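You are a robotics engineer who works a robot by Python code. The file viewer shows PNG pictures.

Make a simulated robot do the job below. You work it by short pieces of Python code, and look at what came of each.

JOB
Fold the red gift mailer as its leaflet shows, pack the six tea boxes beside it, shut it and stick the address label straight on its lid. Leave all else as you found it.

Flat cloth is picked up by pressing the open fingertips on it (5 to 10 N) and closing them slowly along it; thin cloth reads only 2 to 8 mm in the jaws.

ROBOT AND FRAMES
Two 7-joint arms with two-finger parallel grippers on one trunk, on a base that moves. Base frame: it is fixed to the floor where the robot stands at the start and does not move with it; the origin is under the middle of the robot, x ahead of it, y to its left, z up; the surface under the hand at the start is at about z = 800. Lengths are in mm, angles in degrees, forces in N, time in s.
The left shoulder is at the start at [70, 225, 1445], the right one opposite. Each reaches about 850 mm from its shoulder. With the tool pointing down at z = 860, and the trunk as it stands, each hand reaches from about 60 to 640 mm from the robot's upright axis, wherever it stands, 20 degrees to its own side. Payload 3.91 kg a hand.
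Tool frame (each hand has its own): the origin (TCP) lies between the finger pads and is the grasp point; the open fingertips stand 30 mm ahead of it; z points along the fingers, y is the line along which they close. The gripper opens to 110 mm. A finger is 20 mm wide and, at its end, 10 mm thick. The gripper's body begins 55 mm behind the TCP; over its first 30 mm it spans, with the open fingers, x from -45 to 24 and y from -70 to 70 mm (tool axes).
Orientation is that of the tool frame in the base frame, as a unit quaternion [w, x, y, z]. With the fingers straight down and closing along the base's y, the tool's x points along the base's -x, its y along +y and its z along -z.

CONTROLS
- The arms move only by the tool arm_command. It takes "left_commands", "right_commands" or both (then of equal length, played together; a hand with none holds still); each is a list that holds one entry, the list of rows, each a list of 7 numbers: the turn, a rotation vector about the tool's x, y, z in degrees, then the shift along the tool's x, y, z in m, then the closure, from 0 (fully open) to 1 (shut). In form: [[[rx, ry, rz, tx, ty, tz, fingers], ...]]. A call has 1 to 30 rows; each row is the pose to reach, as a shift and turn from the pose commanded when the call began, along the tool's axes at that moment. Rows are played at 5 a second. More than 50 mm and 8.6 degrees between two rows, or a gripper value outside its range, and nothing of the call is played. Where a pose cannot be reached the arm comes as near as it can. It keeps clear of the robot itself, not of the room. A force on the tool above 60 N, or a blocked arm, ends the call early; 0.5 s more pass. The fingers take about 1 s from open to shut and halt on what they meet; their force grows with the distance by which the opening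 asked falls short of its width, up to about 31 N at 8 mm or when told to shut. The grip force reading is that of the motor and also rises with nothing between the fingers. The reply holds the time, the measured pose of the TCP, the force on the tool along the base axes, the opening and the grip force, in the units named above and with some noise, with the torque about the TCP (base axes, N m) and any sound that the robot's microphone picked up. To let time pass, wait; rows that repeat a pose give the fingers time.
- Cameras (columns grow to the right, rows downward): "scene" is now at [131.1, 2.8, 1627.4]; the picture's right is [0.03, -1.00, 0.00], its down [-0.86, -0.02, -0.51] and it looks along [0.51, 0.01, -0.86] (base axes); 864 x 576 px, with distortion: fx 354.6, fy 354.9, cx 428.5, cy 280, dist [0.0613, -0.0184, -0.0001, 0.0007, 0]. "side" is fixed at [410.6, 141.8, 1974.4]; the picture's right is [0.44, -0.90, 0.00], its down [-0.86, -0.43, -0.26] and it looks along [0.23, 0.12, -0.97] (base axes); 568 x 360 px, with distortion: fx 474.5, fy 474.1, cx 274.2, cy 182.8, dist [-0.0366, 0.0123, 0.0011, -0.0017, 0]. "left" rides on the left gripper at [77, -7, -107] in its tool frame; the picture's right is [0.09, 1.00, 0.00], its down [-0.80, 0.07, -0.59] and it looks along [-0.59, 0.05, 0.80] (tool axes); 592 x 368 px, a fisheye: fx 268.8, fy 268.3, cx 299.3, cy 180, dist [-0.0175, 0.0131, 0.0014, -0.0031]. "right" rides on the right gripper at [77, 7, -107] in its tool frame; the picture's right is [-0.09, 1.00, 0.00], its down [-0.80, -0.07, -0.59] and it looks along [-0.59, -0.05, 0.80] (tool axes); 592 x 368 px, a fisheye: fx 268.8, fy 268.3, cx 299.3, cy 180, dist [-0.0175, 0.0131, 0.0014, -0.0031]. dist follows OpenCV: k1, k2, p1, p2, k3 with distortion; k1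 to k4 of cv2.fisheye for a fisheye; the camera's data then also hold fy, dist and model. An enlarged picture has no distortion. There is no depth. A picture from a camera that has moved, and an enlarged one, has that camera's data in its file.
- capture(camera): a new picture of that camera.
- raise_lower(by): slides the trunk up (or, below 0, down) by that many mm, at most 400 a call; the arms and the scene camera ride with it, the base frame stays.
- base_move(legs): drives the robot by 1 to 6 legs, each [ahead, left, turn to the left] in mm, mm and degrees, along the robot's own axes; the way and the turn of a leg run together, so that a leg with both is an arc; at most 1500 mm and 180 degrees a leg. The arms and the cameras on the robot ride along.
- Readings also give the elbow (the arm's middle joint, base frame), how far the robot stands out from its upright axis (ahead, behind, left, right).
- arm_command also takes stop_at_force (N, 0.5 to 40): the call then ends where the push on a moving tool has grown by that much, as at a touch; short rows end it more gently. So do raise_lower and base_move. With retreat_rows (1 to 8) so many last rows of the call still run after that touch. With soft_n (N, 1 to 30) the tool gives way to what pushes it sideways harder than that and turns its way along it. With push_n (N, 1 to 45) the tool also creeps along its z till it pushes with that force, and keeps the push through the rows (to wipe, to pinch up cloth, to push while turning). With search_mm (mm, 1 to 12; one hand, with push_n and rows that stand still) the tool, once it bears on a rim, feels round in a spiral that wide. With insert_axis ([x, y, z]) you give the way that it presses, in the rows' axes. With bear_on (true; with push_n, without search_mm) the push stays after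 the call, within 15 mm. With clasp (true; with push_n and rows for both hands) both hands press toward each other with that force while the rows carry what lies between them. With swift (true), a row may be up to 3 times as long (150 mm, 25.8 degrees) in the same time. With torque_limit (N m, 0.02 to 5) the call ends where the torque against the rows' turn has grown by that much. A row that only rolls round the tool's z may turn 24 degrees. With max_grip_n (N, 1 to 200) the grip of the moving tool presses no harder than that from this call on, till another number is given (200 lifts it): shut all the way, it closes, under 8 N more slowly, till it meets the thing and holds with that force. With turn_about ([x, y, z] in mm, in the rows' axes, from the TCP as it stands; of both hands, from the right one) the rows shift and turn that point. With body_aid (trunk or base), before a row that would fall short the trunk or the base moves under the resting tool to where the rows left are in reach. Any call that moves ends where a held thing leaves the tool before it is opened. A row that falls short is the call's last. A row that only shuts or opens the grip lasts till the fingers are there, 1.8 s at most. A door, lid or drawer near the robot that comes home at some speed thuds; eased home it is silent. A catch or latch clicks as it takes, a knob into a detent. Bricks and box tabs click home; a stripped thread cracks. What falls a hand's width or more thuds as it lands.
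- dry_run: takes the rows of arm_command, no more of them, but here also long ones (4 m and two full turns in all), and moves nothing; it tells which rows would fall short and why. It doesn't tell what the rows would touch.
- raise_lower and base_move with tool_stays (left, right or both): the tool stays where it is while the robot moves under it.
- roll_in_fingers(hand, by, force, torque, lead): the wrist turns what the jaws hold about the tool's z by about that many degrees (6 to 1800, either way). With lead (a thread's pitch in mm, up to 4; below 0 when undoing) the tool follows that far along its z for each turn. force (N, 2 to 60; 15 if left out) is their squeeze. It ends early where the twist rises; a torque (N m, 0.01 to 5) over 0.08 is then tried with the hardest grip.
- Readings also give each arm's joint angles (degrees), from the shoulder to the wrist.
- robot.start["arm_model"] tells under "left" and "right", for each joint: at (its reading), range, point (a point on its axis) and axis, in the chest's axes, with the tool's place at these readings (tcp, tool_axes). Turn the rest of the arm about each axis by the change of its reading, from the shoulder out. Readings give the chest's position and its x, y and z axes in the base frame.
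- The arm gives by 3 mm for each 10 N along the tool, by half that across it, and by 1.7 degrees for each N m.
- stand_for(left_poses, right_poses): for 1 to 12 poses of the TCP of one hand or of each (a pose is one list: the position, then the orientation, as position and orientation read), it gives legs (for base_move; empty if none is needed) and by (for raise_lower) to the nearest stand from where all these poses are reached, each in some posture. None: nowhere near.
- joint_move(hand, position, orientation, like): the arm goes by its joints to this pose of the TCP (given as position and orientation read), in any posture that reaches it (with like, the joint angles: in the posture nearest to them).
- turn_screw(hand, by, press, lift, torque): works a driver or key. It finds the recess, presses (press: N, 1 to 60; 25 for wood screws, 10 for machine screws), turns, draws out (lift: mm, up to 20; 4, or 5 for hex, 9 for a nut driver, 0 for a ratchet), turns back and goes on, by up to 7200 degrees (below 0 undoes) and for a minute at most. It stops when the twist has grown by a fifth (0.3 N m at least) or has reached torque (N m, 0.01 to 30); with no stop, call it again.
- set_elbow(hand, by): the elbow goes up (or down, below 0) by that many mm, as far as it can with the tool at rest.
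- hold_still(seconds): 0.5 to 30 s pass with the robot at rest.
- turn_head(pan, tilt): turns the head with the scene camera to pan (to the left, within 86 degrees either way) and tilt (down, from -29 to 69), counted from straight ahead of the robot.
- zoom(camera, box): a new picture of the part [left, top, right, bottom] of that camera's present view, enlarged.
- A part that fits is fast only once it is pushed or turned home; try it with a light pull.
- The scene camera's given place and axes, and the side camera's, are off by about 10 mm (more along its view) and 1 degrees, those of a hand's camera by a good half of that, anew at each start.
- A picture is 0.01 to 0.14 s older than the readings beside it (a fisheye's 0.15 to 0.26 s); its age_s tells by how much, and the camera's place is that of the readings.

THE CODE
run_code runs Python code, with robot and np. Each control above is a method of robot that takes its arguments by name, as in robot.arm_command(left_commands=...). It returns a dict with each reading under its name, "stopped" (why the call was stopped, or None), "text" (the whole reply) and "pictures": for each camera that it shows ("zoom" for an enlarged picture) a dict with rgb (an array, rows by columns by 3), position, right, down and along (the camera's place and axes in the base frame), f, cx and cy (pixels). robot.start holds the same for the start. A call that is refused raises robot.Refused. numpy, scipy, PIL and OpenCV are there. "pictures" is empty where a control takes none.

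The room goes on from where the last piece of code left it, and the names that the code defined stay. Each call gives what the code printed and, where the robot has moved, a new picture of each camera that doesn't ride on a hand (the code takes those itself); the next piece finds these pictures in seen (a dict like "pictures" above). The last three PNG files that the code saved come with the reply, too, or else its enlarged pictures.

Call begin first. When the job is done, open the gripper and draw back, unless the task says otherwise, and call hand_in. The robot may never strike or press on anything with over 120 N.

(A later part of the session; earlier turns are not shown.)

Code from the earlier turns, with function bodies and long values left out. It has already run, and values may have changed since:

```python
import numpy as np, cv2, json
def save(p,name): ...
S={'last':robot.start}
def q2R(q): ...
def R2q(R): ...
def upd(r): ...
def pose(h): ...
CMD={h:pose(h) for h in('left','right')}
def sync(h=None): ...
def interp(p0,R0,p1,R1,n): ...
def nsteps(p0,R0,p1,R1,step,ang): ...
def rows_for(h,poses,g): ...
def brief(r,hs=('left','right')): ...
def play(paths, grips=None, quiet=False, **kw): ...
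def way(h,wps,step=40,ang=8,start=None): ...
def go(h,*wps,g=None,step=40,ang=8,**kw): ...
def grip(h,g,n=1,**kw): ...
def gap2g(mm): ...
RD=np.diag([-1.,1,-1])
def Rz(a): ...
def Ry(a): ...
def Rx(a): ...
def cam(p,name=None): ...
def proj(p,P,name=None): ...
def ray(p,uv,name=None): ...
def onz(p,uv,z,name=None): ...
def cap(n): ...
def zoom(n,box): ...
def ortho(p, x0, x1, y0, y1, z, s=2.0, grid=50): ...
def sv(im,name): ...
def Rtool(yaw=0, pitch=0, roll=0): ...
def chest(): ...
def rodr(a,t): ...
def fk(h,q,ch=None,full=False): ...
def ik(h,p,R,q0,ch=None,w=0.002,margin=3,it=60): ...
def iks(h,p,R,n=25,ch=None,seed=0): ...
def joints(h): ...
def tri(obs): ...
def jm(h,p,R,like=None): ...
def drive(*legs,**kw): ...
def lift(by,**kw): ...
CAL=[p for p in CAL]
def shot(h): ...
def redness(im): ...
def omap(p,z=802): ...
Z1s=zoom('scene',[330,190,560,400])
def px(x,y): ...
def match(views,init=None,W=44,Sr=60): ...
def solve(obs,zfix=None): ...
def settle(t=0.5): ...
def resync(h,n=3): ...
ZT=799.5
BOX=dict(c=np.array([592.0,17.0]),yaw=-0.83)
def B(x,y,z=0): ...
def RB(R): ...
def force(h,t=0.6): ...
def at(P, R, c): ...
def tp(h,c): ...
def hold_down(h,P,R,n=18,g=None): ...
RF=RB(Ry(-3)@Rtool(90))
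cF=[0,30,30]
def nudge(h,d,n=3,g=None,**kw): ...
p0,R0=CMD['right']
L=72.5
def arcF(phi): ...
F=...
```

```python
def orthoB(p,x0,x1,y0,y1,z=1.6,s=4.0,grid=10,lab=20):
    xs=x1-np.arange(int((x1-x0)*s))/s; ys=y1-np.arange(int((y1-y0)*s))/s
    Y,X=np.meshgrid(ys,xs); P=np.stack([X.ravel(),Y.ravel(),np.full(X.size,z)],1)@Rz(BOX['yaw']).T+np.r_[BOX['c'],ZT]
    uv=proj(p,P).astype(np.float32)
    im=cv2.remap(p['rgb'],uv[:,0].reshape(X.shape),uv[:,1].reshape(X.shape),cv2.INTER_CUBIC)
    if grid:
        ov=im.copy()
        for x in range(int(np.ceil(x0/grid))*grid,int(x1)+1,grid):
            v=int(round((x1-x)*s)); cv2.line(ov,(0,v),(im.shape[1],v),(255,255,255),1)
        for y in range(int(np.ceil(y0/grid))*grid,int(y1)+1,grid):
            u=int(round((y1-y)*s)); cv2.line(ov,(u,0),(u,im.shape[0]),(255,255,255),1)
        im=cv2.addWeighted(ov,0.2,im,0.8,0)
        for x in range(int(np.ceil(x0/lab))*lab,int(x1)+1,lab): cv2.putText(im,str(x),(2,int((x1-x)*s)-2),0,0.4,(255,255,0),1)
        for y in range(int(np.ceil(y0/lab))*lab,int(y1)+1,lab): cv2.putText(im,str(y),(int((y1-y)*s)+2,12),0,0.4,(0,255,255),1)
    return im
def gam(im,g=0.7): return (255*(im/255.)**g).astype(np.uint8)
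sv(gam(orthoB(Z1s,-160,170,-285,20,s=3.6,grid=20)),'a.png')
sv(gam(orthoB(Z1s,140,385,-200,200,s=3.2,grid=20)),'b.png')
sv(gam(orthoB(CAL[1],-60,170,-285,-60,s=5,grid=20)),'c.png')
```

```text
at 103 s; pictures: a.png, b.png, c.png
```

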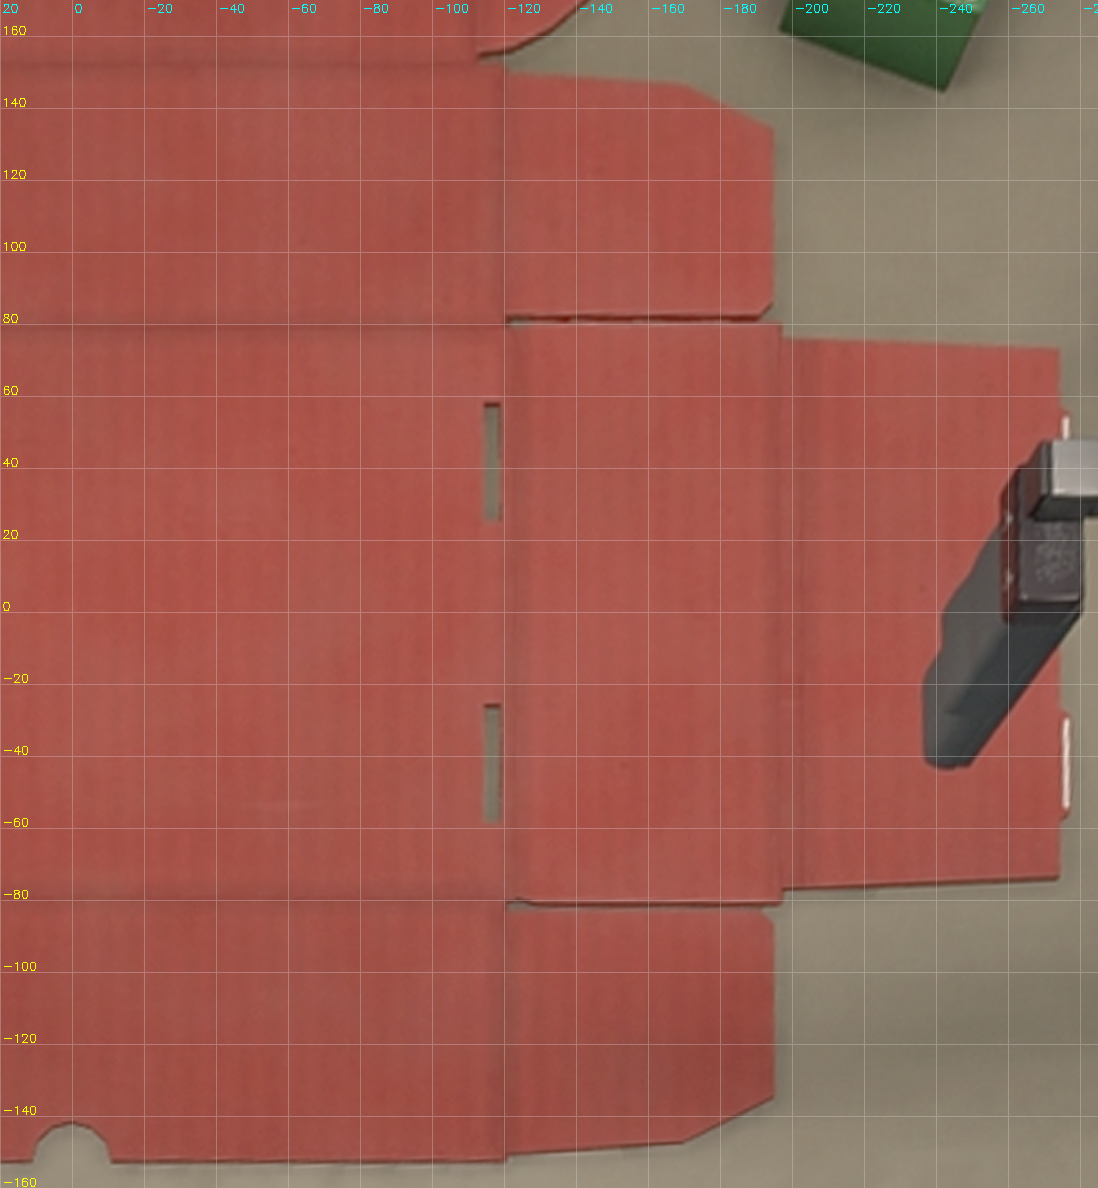

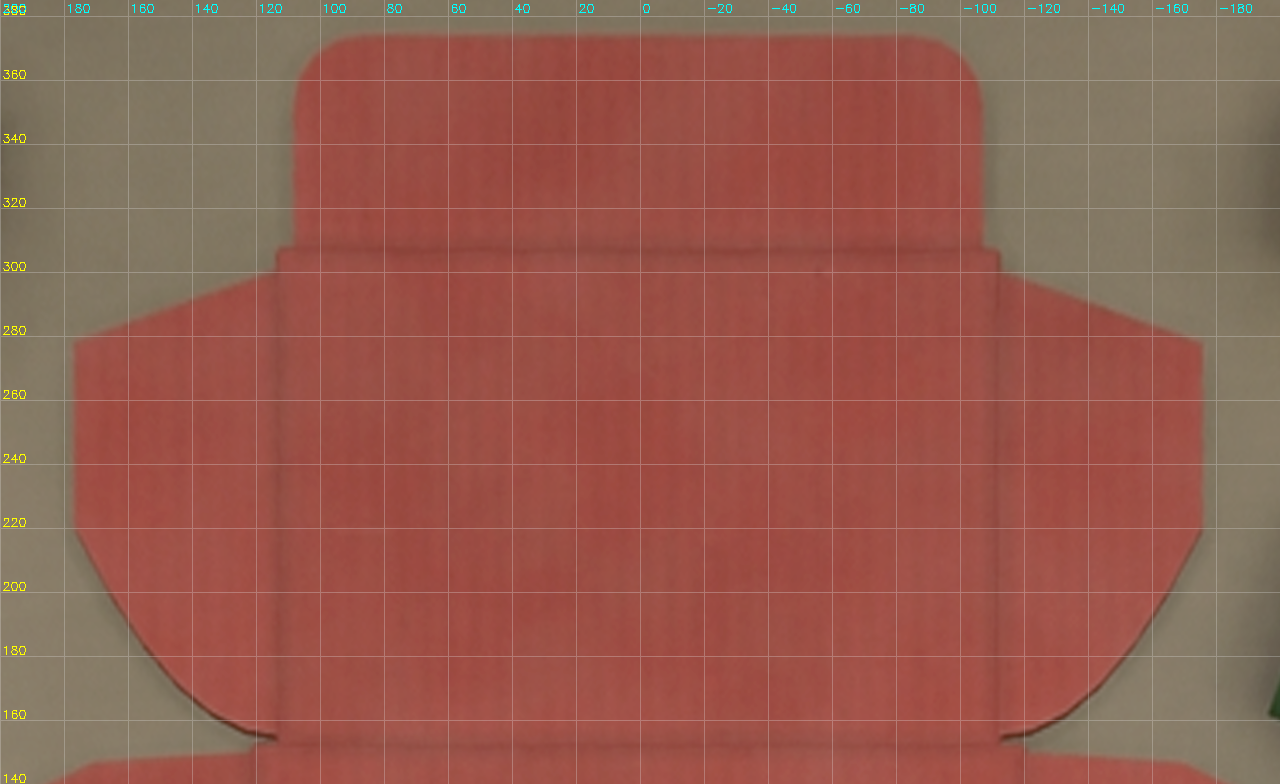

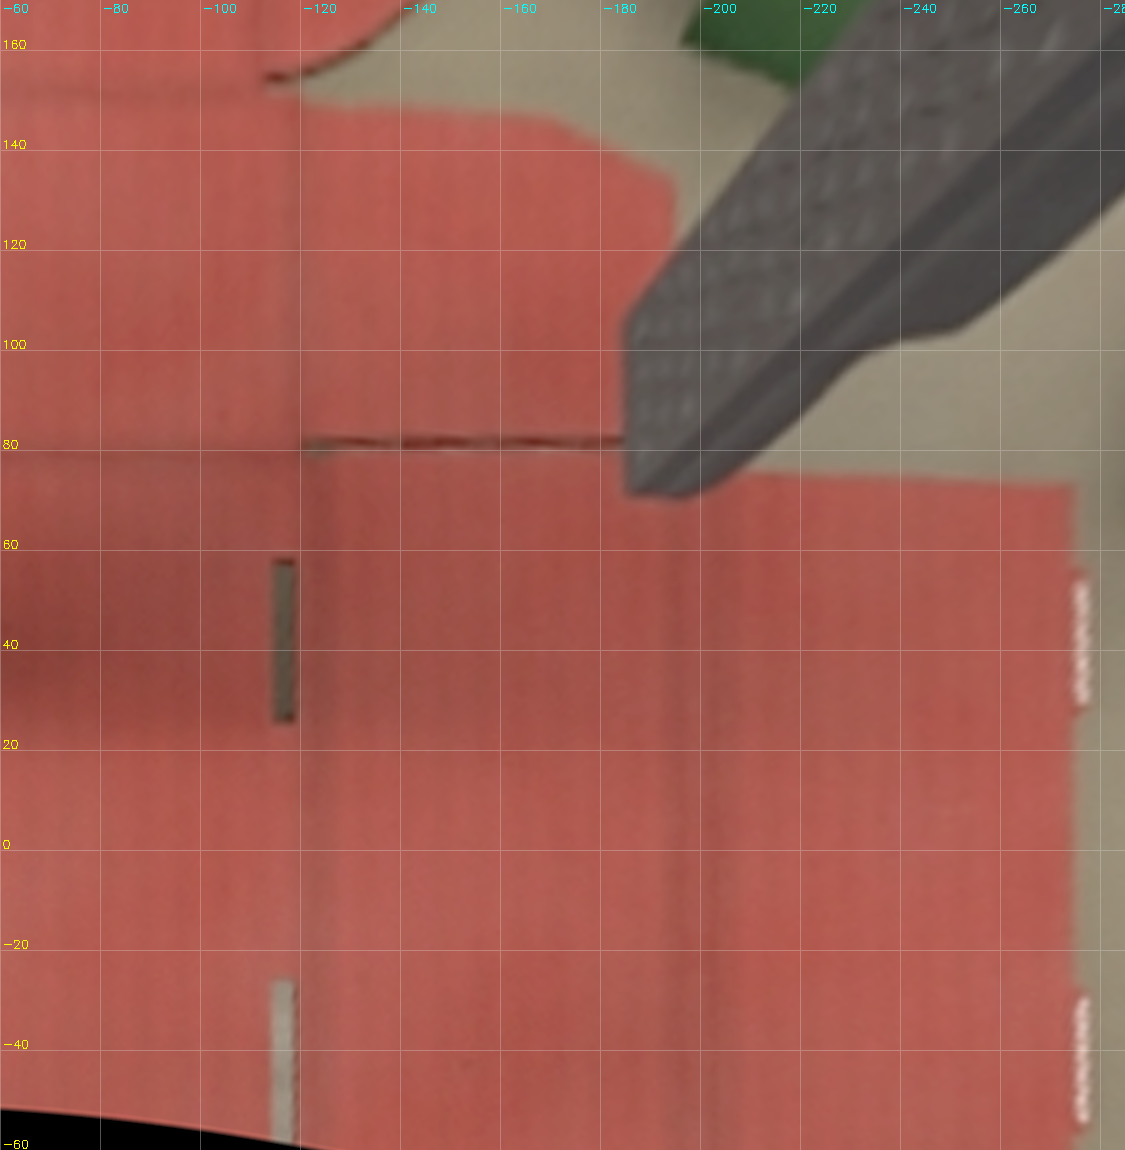

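```python
# panels in flat box coords: name:(parent, hinge point, hinge axis (positive = fold up), polygon)
PAN={}
PAN['base']=(None,None,None,[(-80,-123),(80,-123),(80,123),(-80,123)])
PAN['front']=('base',(-80,0),(0,1),[(-80,-120),(-152.5,-120),(-152.5,-11),(-145,-8),(-142,0),(-145,8),(-152.5,11),(-152.5,120),(-80,120)])
PAN['back']=('base',(80,0),(0,-1),[(80,-120),(152.5,-120),(152.5,120),(80,120)])
PAN['lid']=('back',(152.5,0),(0,-1),[(152.5,-112.5),(307,-112.5),(307,112.5),(152.5,112.5)])
PAN['flap']=('lid',(307,0),(0,-1),[(307,-107.5),(352,-107.5),(367,-101),(374,-86),(374,86),(367,101),(352,107.5),(307,107.5)])
for s,n in((1,'L'),(-1,'R')):
    m=lambda pts:[(a,s*b) for a,b in pts]
    ear=[(82,119.5),(82,191),(86,194.5),(134,194.5),(147,170),(150,119.5)]
    PAN['eb'+n]=('back',(0,s*119.5),(s,0),m(ear))
    PAN['ef'+n]=('front',(0,s*119.5),(s,0),m([(-a,b) for a,b in ear]))
    PAN['out'+n]=('base',(0,s*123),(s,0),m([(-80.5,123),(80.5,123),(80.5,196),(-80.5,196)]))
    PAN['sp'+n]=('out'+n,(0,s*196),(s,0),m([(-76,196),(76,196),(76,202.5),(-76,202.5)]))
    PAN['in'+n]=('sp'+n,(0,s*202.5),(s,0),m([(-76,202.5),(76,202.5),(73,274.3),(56,274.3),(56,277),(28,277),(28,274.3),(-28,274.3),(-28,277),(-56,277),(-56,274.3),(-73,274.3)]))
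    PAN['w'+n]=('lid',(0,s*112.5),(s,0),m([(154.5,112.5),(156,123),(162,135),(170,144),(185,156),(200,166),(220,175.5),(278,175.5),(300,112.5)]))
ANG={k:0.0 for k in PAN}
def ptf(name,ang):
    par,hp,ax,_=PAN[name]
    if par is None: return np.eye(3),np.array([0,0,0.8])
    R,t=ptf(par,ang); Ri=rodr(np.r_[ax,0.],np.radians(ang[name])); h=np.r_[hp,0.]
    return R@Ri,t+R@(h-Ri@h)
def PP(name,xy,ang=None,off=0):
    ang={**ANG,**(ang or {})}; R,t=ptf(name,ang); xy=np.atleast_2d(np.array(xy,float))
    X=np.c_[xy,np.full(len(xy),off)]@R.T+t
    X=X@Rz(BOX['yaw']).T+np.r_[BOX['c'],ZT]
    return X if len(X)>1 else X[0]
def dens(P,n=8):
    P=np.vstack([P,P[:1]]); return np.vstack([np.linspace(P[i],P[i+1],n) for i in range(len(P)-1)])
def over(p,ang=None,only=None,k=1,g=0.75):
    im=gam(p['rgb'],g).copy()
    if k!=1: im=cv2.resize(im,None,fx=k,fy=k,interpolation=cv2.INTER_CUBIC)
    polys=[(n,PAN[n][3]) for n in PAN if only is None or n in only]+[('base',[(a*26,b*114.3),(a*58,b*114.3),(a*58,b*119),(a*26,b*119)]) for a in(1,-1) for b in(1,-1)]
    c,R=cam(p)
    for n,poly in polys:
        P=dens(PP(n,poly,ang)); ok=((P-c)@R[:,2])>5; uv=(proj(p,P)+0.5)*k-0.5
        col=(0,255,255) if n=='base' else (0,255,0) if n[0] in'ew' else (255,255,0)
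        for i in range(len(uv)-1):
            if ok[i] and ok[i+1] and np.abs(uv[i:i+2]).max()<5000: cv2.line(im,tuple((uv[i]*16).astype(int).tolist()),tuple((uv[i+1]*16).astype(int).tolist()),col,1,cv2.LINE_AA,4)
    return im
def findslots(p,rng=12,verbose=True):
    out=[]
    for a in(1,-1):
        for b in(1,-1):
            x,y=a*42,b*116.7; s=3
            I=redness(orthoB(p,x-24-rng,x+24+rng,y-10-rng,y+10+rng,1.2,s,0))
            t=np.ones((48*s,20*s),np.float32); t[8*s:40*s,23:37]=0; t=cv2.GaussianBlur(t,(0,0),2)
            res=cv2.matchTemplate(I,t,cv2.TM_CCOEFF_NORMED); _,mx,_,loc=cv2.minMaxLoc(res)
            d=np.array([rng-loc[1]/s,rng-loc[0]/s])
            if mx>0.7: out.append((np.array([x,y]),B(x+d[0],y+d[1])[:2],mx))
    return out
def fit2d(m):
    A=np.array([a[0] for a in m],float); W=np.array([a[1] for a in m],float)
    a=A-A.mean(0); w=W-W.mean(0); yaw=np.degrees(np.arctan2(np.sum(a[:,0]*w[:,1]-a[:,1]*w[:,0]),np.sum(a*w)))
    c=W.mean(0)-Rz(yaw)[:2,:2]@A.mean(0); res=W-(A@Rz(yaw)[:2,:2].T+c)
    BOX['c']=c; BOX['yaw']=yaw; print('box',c,round(yaw,2),'n',len(m),'res',np.abs(res).max().round(1))
pl=cap('left'); pr=cap('right'); ps=zoom('scene',[290,180,570,390])
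m=findslots(pl)+findslots(pr)+findslots(ps); print(m); fit2d(m)
sv(over(ps),'a.png'); sv(over(pr,k=2),'b.png')
```

```text
[(array([  42. , -116.7]), array([636. , -98.3]), 0.8449230194091797), (array([-42. , 116.7]), array([552.4, 135.3]), 0.916074812412262), (array([ -42. , -116.7]), array([552.7, -98.1]), 0.8304304480552673), (array([  42. , -116.7]), array([ 637.6, -100. ]), 0.9505921006202698), (array([ -42. , -116.7]), array([ 553.6, -100.2]), 0.9713510274887085), (array([-42. , 116.7]), array([552.7, 133.6]), 0.9724413156509399)]
box [594.8  17.6] 0.09 n 6 res 1.0
at 103 s; pictures: a.png, b.png
```

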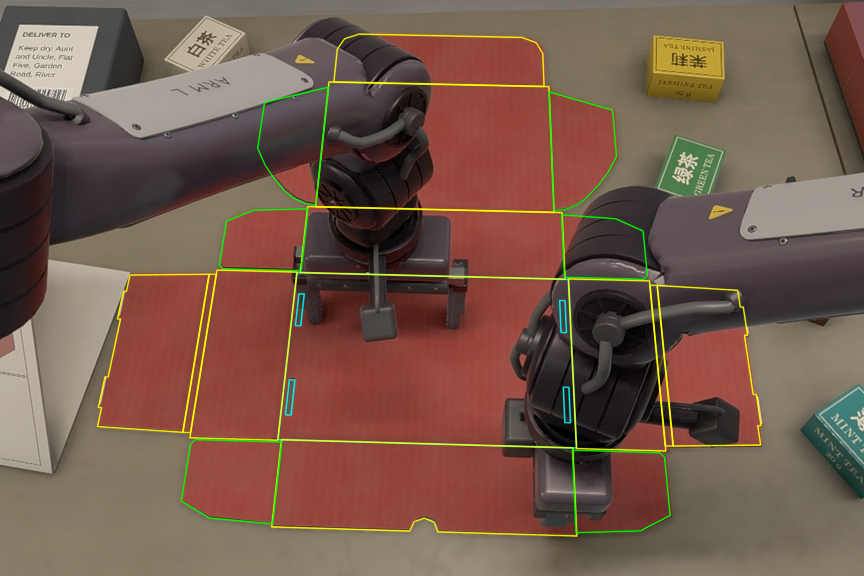

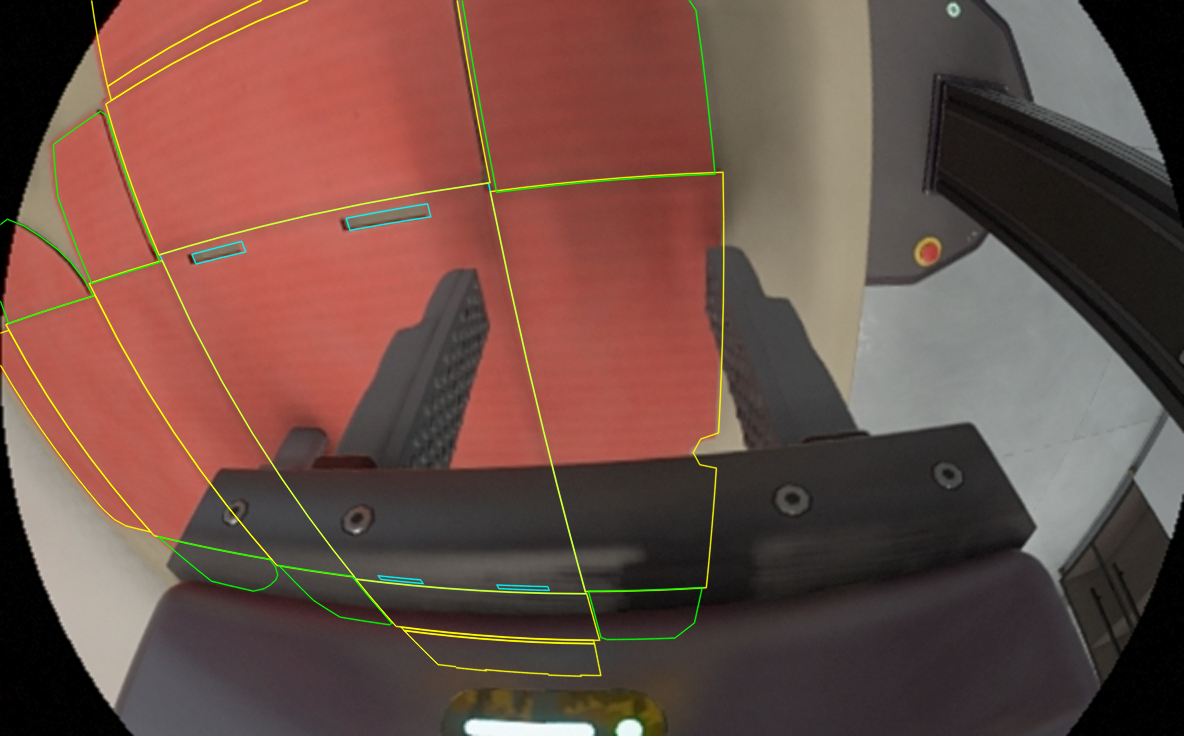

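```python
def Raxis(a,deg): return rodr(np.array(a,float)/np.linalg.norm(a),np.radians(deg))
EZ=np.array([0,0,1.])
def touch_table(h,P,R,c,zs=5):
    go(h,at([P[0],P[1],ZT+zs],R,c),quiet=True,step=25); resync(h,2)
    F0=force(h)
    go(h,at([P[0],P[1],ZT+2.5],R,c),quiet=True)
    for i in range(14):
        F=nudge(h,[0,0,-0.6])-F0
        if F[2]>1.0: break
    print(' table',i,F,tp(h,c)); return F0
def edge_lift(h,E,u,L,R0,side,gap=44,pre=5,back=5,traj=None):
    # E edge point, u horizontal unit to hinge, R0 upright tool pose; pad of finger on tool y*side faces u
    u=np.array(u,float); ax=np.cross(u,EZ); c=np.array([0,side*gap/2,29.4])
    Rt=lambda t:Raxis(ax,t)@R0
    P=E-u*back
    go(h,at([P[0],P[1],ZT+22],Rt(4),c),g=gap2g(gap),quiet=True)
    F0=touch_table(h,P,Rt(4),c)
    for i in range(back+9):
        F=nudge(h,u*(1.5 if i<2 else 1.0),n=2)-F0
        if F[2]>2.5: nudge(h,[0,0,0.3],n=1)
        if -F@u>pre: break
    print(' edge',i,F,tp(h,c))
    if -F@u<pre*0.7: return None
    P0=CMD[h][0]+CMD[h][1]@c
    traj=traj or [(1.5,8),(3.5,14),(6,20),(10,26),(15,30),(21,30),(28,30),(28,30)]
    path=[at(P0+u*L*(1-np.cos(np.radians(f)))+EZ*L*np.sin(np.radians(f)),Rt(t),c) for f,t in traj]
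    r=play({h:path}); print(tp(h,c)); return P0
uF=Rz(BOX['yaw'])@[1,0,0]
P0=edge_lift('right',B(-152.5,-90),uF,72.5,RB(Rtool(90)),1)
save(cap('right'),'a.png')
```

```text
table 2 [-0.4 -0.3  2.2] [437.5 -74.  801.3]
 edge 7 [-7.3 -1.6  1.1] [441.2 -73.  800.1]
t=115.9 | R p=[459.1, -75.6, 871.6] F=[0.0, 1.2, 0.1] gap=44.4 gf=0.0
[454.8 -75.4 835.1]
at 116 s; pictures: scene, side, a.png
```

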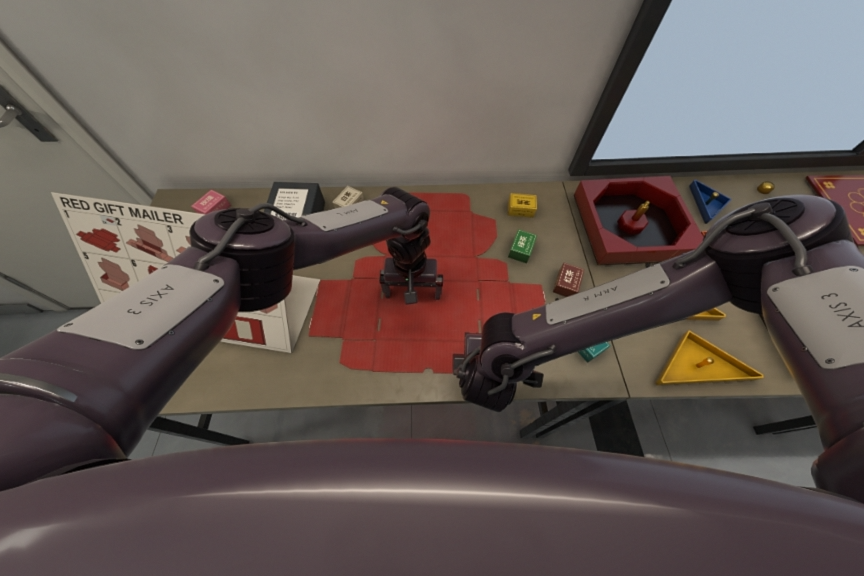

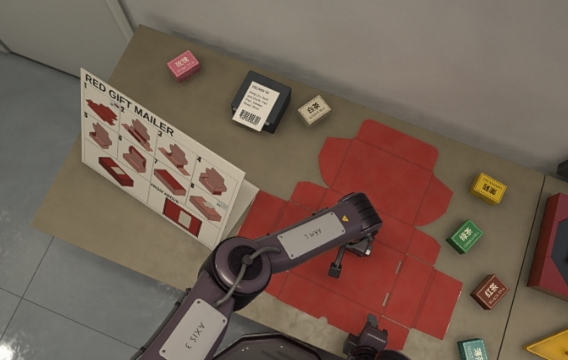

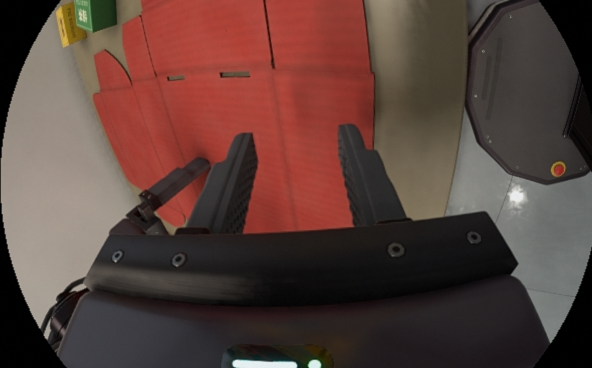

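```python
def refit(*ps,rng=12):
    m=[]
    for p in ps: m+=findslots(p,rng)
    if len({tuple(a[0]) for a in m})>=2: fit2d(m)
    else: print('few slots',m)
refit(cap('left'),cap('right'),zoom('scene',[290,180,570,390]))
h='right'; gap=80; uF=Rz(BOX['yaw'])@[1,0,0]; ax=np.cross(uF,EZ)
R0=Raxis(ax,2.2)@RB(Rtool(90)); c=np.array([10,gap/2,30.])
E=B(-152.5,-92); P=E-uF*5
go(h,at([P[0],P[1],ZT+25],R0,c),g=gap2g(gap),quiet=True)
F0=touch_table(h,P,R0,c)
for i in range(14):
    F=nudge(h,uF*(1.5 if i<2 else 0.8),n=2)-F0
    if -F@uF>4.5: break
print(i,F,tp(h,c))
P0=CMD[h][0]+CMD[h][1]@c
def zt(h,c,w=45):
    p=cap(h); uv=proj(p,tp(h,c))[0]; return zoom(h,[uv[0]-w,uv[1]-w,uv[0]+w,uv[1]+w])
def small(p,k=0.6,g=0.6): return cv2.resize(gam(p['rgb'],g),None,fx=k,fy=k,interpolation=cv2.INTER_AREA)
ims=[small(zt(h,c))]
for roll in [7,14,21,28,35]:
    R=Raxis(uF,roll)@R0
    r=play({h:[at(P0+EZ*0.3,R,c)]*3},quiet=True); print(roll,np.array(r['right_mean force'])-F0,tp(h,c),r['right_finger_gap'])
    ims.append(small(zt(h,c)))
sv(np.vstack([np.hstack(ims[:3]),np.hstack(ims[3:])]),'a.png')
```

```text
box [596.1  17.2] 0.56 n 8 res 2.4
 table 4 [-0.7 -0.3  3.1] [439.8 -75.9 800.8]
6 [-5.4 -0.7  4.4] [443.6 -76.1 800.7]
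7 [-3.7 -0.   4.1] [444.  -77.2 799. ] 80.9
14 [-4.2  1.1  2.9] [443.5 -76.1 801.1] 80.9
21 [-4.2  1.9  2.9] [442.2 -75.7 801.4] 80.9
28 [-3.5  2.   2.6] [443.4 -75.1 800.1] 80.9
35 [-4.   2.3  2.9] [443.6 -74.2 800.1] 80.9
at 130 s; pictures: scene, side, a.png
```

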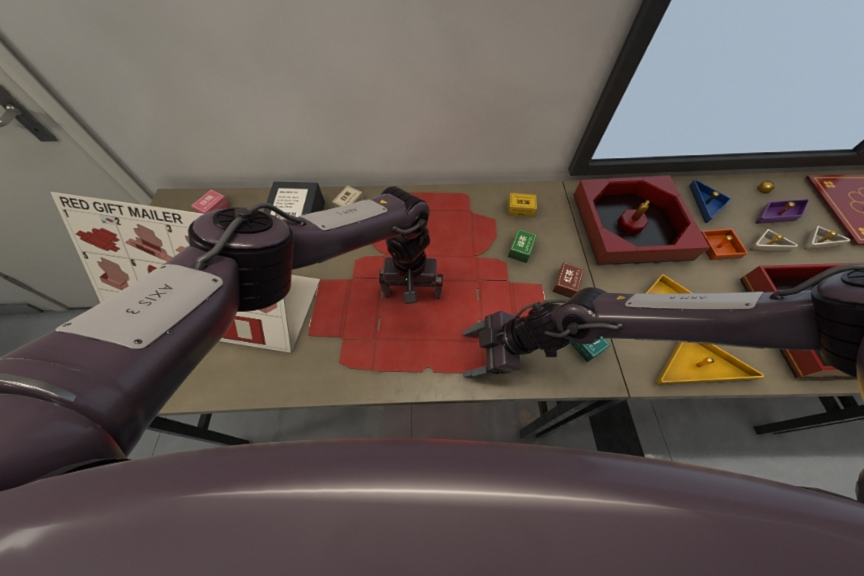

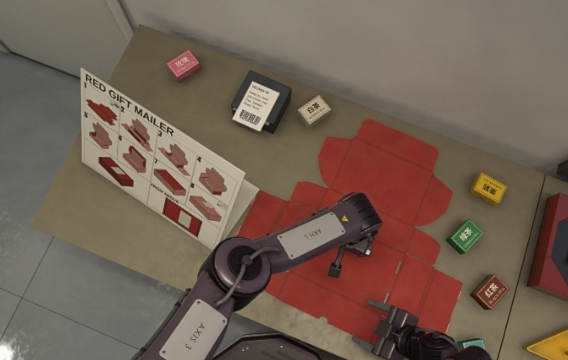

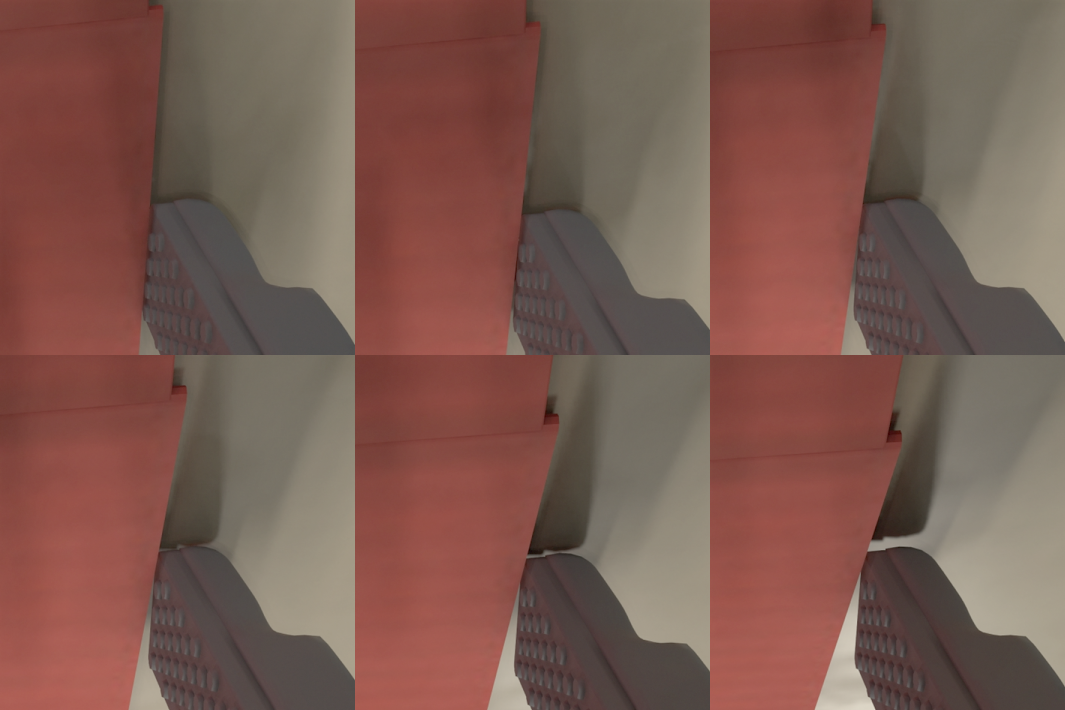

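```python
nudge(h,-uF*5+EZ*6)
gap=100; R0=Raxis(ax,1.3)@RB(Rtool(90)); c=np.array([0,gap/2,29.3])
E=B(-152.5,-85); P=E-uF*5
go(h,at([P[0],P[1],ZT+15],R0,c),g=gap2g(gap),quiet=True)
F0=touch_table(h,P,R0,c)
print(np.degrees(np.arcsin(pose(h)[1][2,:2])))
for i in range(18):
    F=nudge(h,uF*(1.5 if i<2 else 0.8),n=2)-F0
    if F[2]>2: nudge(h,[0,0,0.3],n=1)
    if -F@uF>5: break
print(i,F,tp(h,c))
P0=CMD[h][0]+CMD[h][1]@c
ims=[small(zt(h,c))]
for dz,t in [(1.5,0),(3,0),(3.5,5),(4,10),(5,15)]:
    R=Raxis(ax,t)@R0
    r=play({h:[at(P0+EZ*dz,R,c)]*3},quiet=True); print(dz,t,np.array(r['right_mean force'])-F0,tp(h,c),r['right_finger_gap'])
    ims.append(small(zt(h,c)))
sv(np.vstack([np.hstack(ims[:3]),np.hstack(ims[3:])]),'a.png')
```

```text
table 4 [-0.3 -0.8  2.4] [440.  -71.1 800.5]
[-0.3 -1.5]
5 [-6.7 -0.3  2.4] [442.9 -71.  801.3]
1.5 0 [-3.6  0.  -1.1] [443.1 -71.1 801.5] 101.1
3 0 [-3.3  0.6 -1.6] [443.7 -71.9 804.3] 101.0
3.5 5 [-4.2 -0.2 -0.8] [446.  -70.3 804.9] 101.1
4 10 [-2.9 -0.3 -1. ] [444.  -70.8 804.5] 101.0
5 15 [-3.2 -1.4 -1.4] [443.5 -71.3 805.6] 100.9
at 148 s; pictures: scene, side, a.png
```

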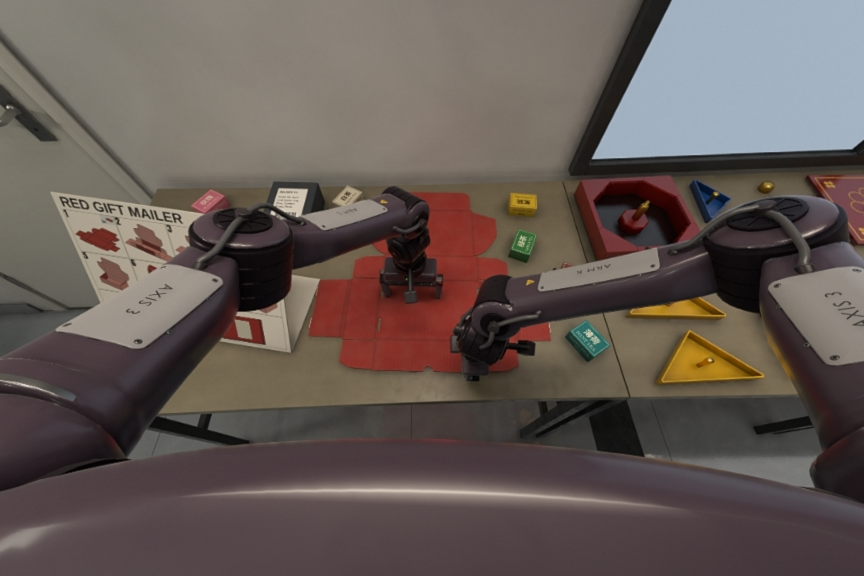

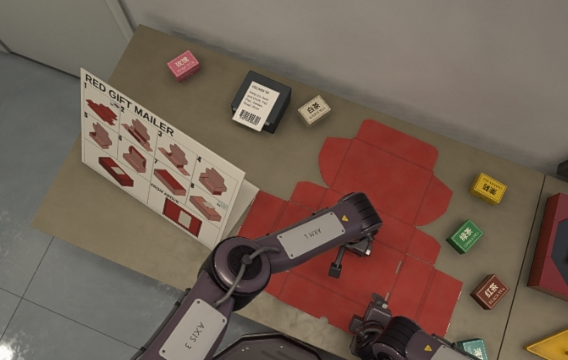

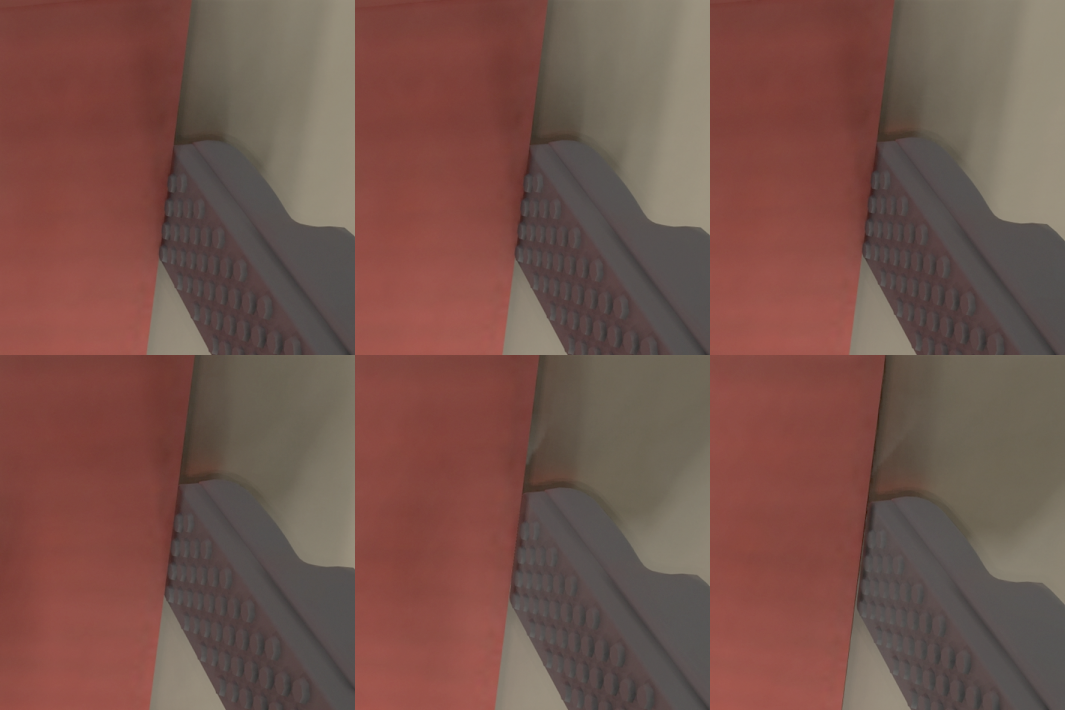

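```python
F0=np.zeros(3); ims=[]; adv=0.6
for dz,t in [(6,21),(7.5,27),(9,33),(11,39),(14,42),(18,42)]:
    R=Raxis(ax,t)@R0; dx=L-np.sqrt(L*L-dz*dz)
    r=play({h:[at(P0+EZ*dz+uF*(dx+adv),R,c)]*3},quiet=True); F=np.array(r['right_mean force']); print(dz,t,adv,F,tp(h,c),r['right_finger_gap'])
    adv+=np.clip((4+F@uF)*0.3,-0.5,0.8)
    ims.append(small(zt(h,c)))
sv(np.vstack([np.hstack(ims[:3]),np.hstack(ims[3:])]),'a.png'); save(cap('left'),'b.png')
```

```text
6 21 0.6 [-4.2 -0.6 -0.5] [444.8 -70.9 806.8] 101.0
7.5 27 0.5293938439290163 [-4.3 -1.  -1.3] [444.7 -70.8 808.6] 101.1
9 33 0.436473094880801 [-3.9 -0.9 -1.4] [445.5 -72.1 809. ] 101.1
11 39 0.4757799605422134 [-3.5 -0.4 -1.4] [445.3 -71.7 810.5] 101.1
14 42 0.6246604060403301 [-4.2 -1.2 -2.6] [447.5 -71.4 815. ] 101.2
18 42 0.5732698972442573 [-3.5 -0.3 -2.9] [447.2 -71.9 819.6] 101.2
at 153 s; pictures: scene, side, a.png, b.png
```

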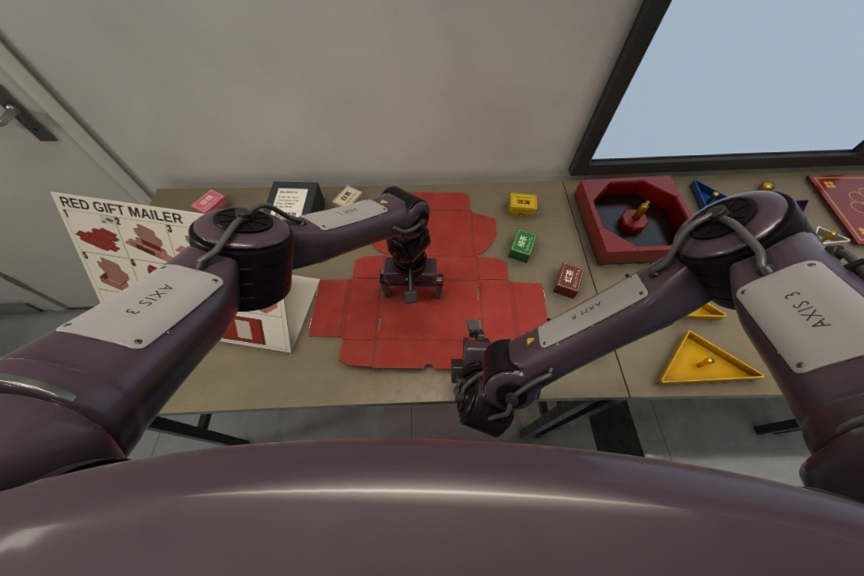

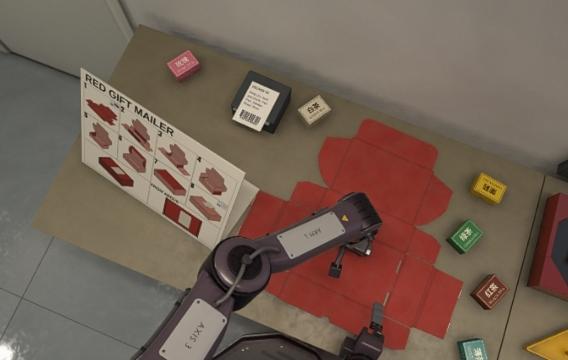

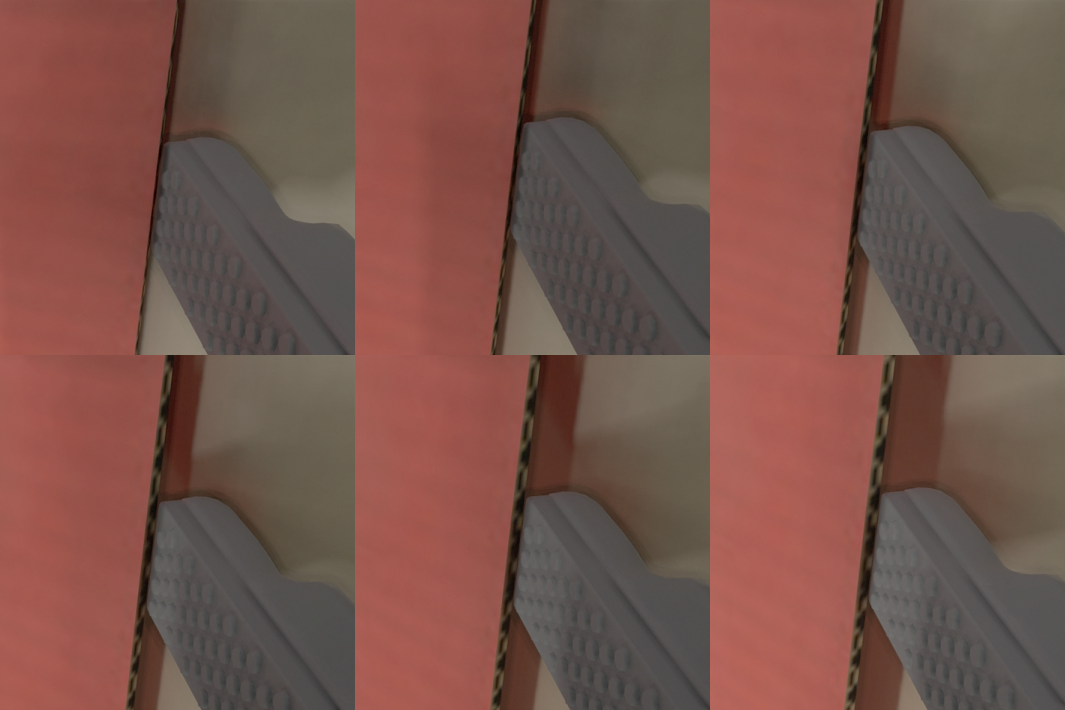

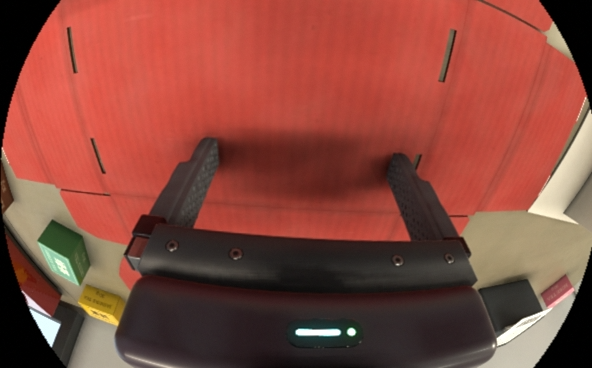

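```python
H=P0+uF*L   # commanded hinge (includes preload)
def arcpt(H,u,r,phi): return H-u*r*np.cos(np.radians(phi))+EZ*r*np.sin(np.radians(phi))
def polar(F,u,phi):
    f=np.radians(phi); return np.round([F@(-u*np.cos(f)+EZ*np.sin(f)),-F@(u*np.sin(f)+EZ*np.cos(f))],1)
ims=[]; rr=L-0.6; R=CMD[h][1]
for phi in [19,25,32,40,48,56]:
    r=play({h:[at(arcpt(H,uF,rr,phi),R,c)]*3},quiet=True); F=np.array(r['right_mean force']); pf=polar(F,uF,phi)
    print(phi,round(rr,1),F,'rad,tan',pf,tp(h,c),'L',r['left_position'],r['left_ft_force'])
    rr-=np.clip((3-pf[0])*0.3,-0.7,1.0)
    ims.append(small(zt(h,c)))
sv(np.vstack([np.hstack(ims[:3]),np.hstack(ims[3:])]),'a.png'); sv(over(cap('right'),{'front':56},k=2),'b.png')
```

```text
19 71.9 [-4.  -0.6 -2.9] rad,tan [2.9 4. ] [449.6 -71.5 824.2] L [628.5, 59.2, 833.3] [1.6, 1.4, 18.3]
25 71.9 [-4.5 -0.8 -3.4] rad,tan [2.7 5. ] [452.5 -71.7 830.8] L [630.3, 59.2, 832.4] [0.6, 1.0, 19.3]
32 71.8 [-4.2 -0.3 -3.3] rad,tan [1.8 5.1] [455.9 -71.4 838.1] L [630.3, 59.1, 832.4] [1.4, 0.8, 18.2]
40 71.4 [-4.4  0.2 -2. ] rad,tan [2.  4.4] [463.8 -71.8 845.7] L [630.3, 59.1, 832.4] [2.1, 0.0, 18.8]
48 71.1 [-4.3 -0.5 -1.3] rad,tan [1.9 4. ] [470.3 -72.2 853.5] L [630.3, 59.1, 832.3] [1.1, 1.7, 18.4]
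56 70.8 [-4.1 -0.3 -1.2] rad,tan [1.3 4. ] [476.2 -70.5 858.1] L [630.3, 59.1, 832.4] [1.8, 1.1, 18.3]
at 157 s; pictures: scene, side, a.png, b.png
```

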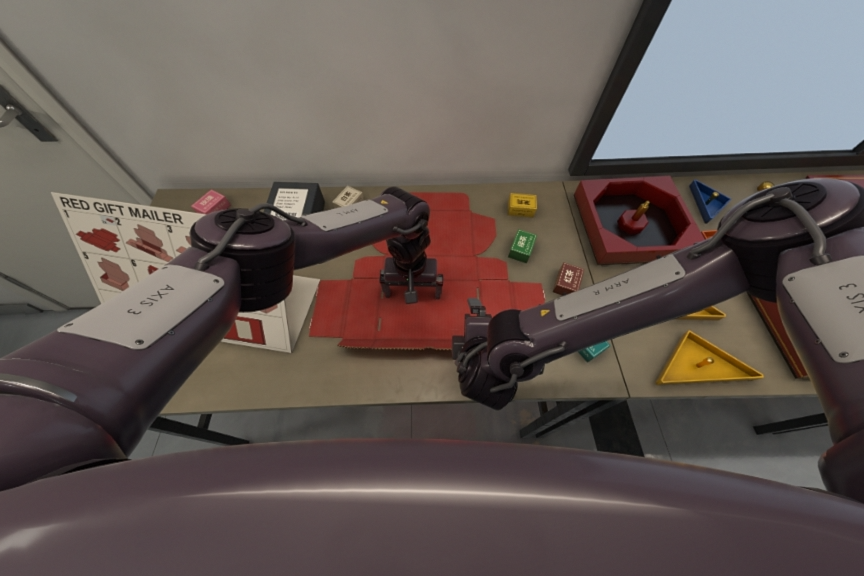

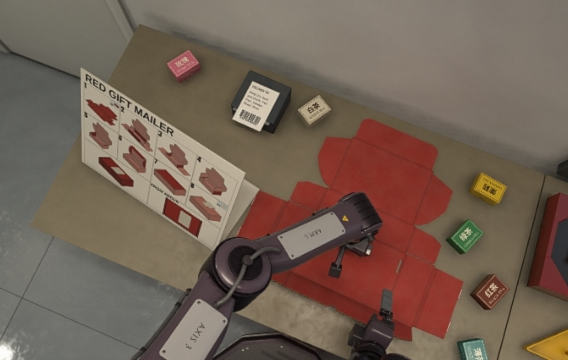

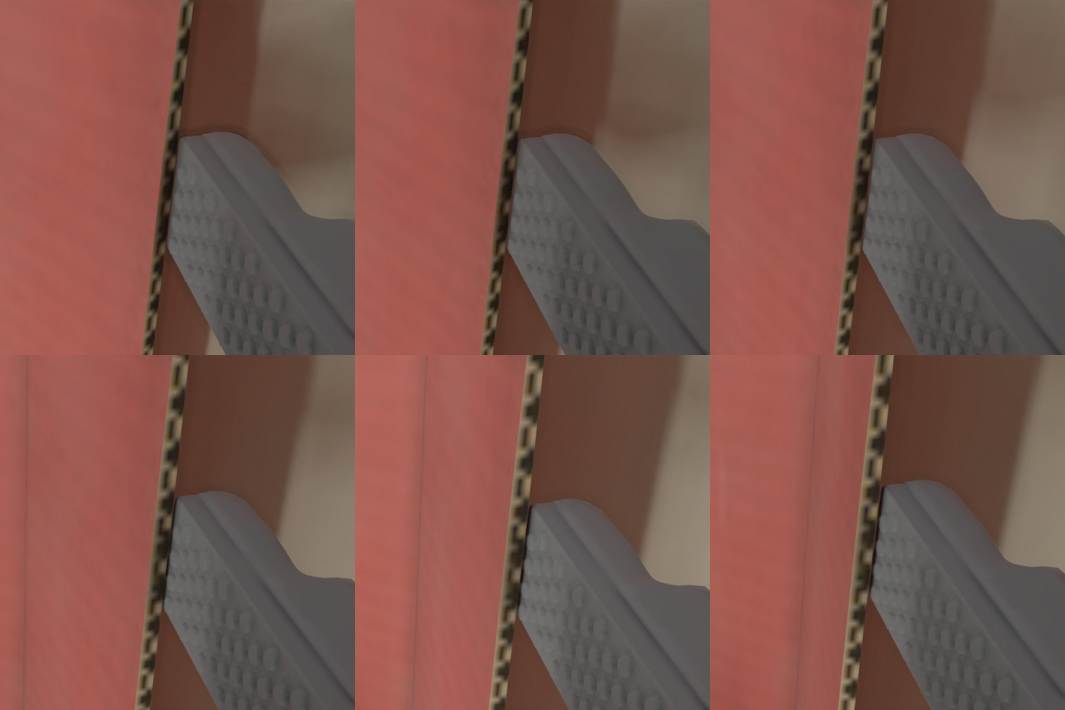

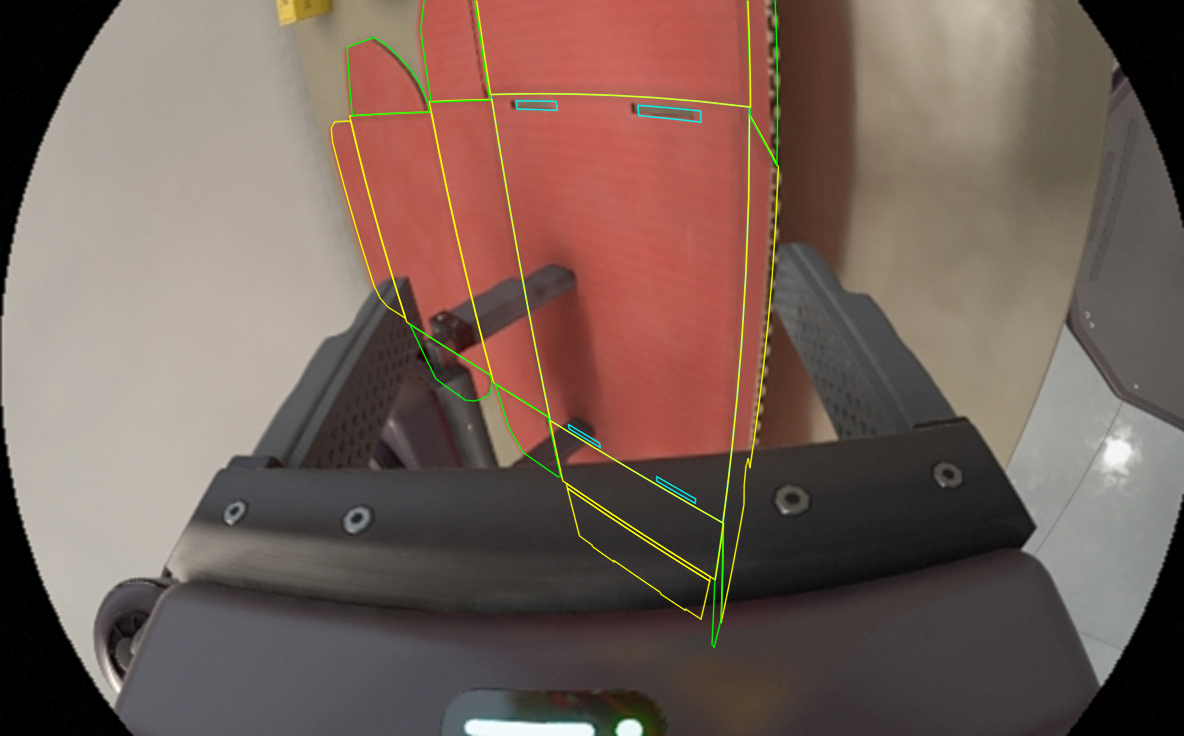

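```python
R=CMD[h][1]
play({h:[at(arcpt(H,uF,71,phi),R,c) for phi in(48,40,32,26,26)]},quiet=True)
sv(over(cap('right'),{'front':36},k=1),'b.png')
refit(cap('left'),cap('right'))
uF=Rz(BOX['yaw'])@[1,0,0]; H=B(-80,-88,0.8)
gap=60; c=np.array([0,gap/2,30.]); R=Raxis(ax,43)@RB(Rtool(90))
go(h,at(arcpt(H,uF,78,20),R,c),g=gap2g(gap),quiet=True); grip(h,gap2g(gap),3,quiet=True)
go(h,at(arcpt(H,uF,62,22),R,c),quiet=True)
for phi in [32,42,52,62,72,82,92,100,106,111]:
    R=Raxis(ax,43-max(0,(phi-50)*0.3))@RB(Rtool(90))
    r=play({h:[at(arcpt(H,uF,62,phi),R,c)]*3},quiet=True); F=np.array(r['right_mean force']); pf=polar(F,uF,phi)
    print(phi,F,'rad,tan',pf,tp(h,c),'L',r['left_position'],r['left_ft_force'])
im1=over(cap('right'),{'front':111},k=1.5)
play({h:[at(arcpt(H,uF,62,phi),R,c) for phi in(100,90,80,70,70,70)]},quiet=True)
im2=over(cap('right'),{'front':90},k=1.5)
sv(np.vstack([im1,im2]),'a.png')
```

```text
box [595.2  16.7] 0.26 n 5 res 4.8
32 [-0.2 -0.3 -1.1] rad,tan [-0.4  1. ] [463.5 -73.6 833.6] L [630.3, 59.1, 832.4] [1.3, 1.6, 19.3]
42 [-1.7 -0.  -1.9] rad,tan [-0.   2.5] [470.9 -73.2 842.4] L [630.3, 59.1, 832.3] [2.1, 2.0, 18.3]
52 [-2.6  1.3 -2.5] rad,tan [-0.4  3.7] [477.5 -73.6 848.6] L [630.3, 59.1, 832.4] [1.2, 1.3, 18.2]
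62 [-3.7  1.1 -1.2] rad,tan [0.6 3.9] [486.5 -72.5 855.3] L [630.3, 59.1, 832.4] [2.3, 0.1, 17.7]
72 [-4.3  0.8 -0.8] rad,tan [0.6 4.3] [496.  -71.5 860.5] L [630.3, 59.1, 832.4] [2.3, 0.5, 18.2]
82 [-4.5  0.2  0.7] rad,tan [1.3 4.3] [505.9 -74.5 862.3] L [630.3, 59.1, 832.4] [2.2, 1.0, 17.4]
92 [-3.6  1.7  0.1] rad,tan [0.  3.6] [517.4 -72.6 864. ] L [630.3, 59.1, 832.4] [1.6, 1.3, 17.5]
100 [-3.2  0.9  1.9] rad,tan [1.3 3.5] [526.  -74.  863.2] L [630.3, 59.1, 832.4] [1.5, 1.4, 19.4]
106 [-3.1  0.3  1.5] rad,tan [0.5 3.4] [532.4 -71.1 861.4] L [630.3, 59.1, 832.4] [2.1, 1.8, 17.7]
111 [-3.1  0.1  1.8] rad,tan [0.6 3.6] [537.4 -72.8 861.3] L [630.3, 59.1, 832.4] [1.7, 0.0, 17.7]
at 169 s; pictures: scene, side, b.png, a.png
```

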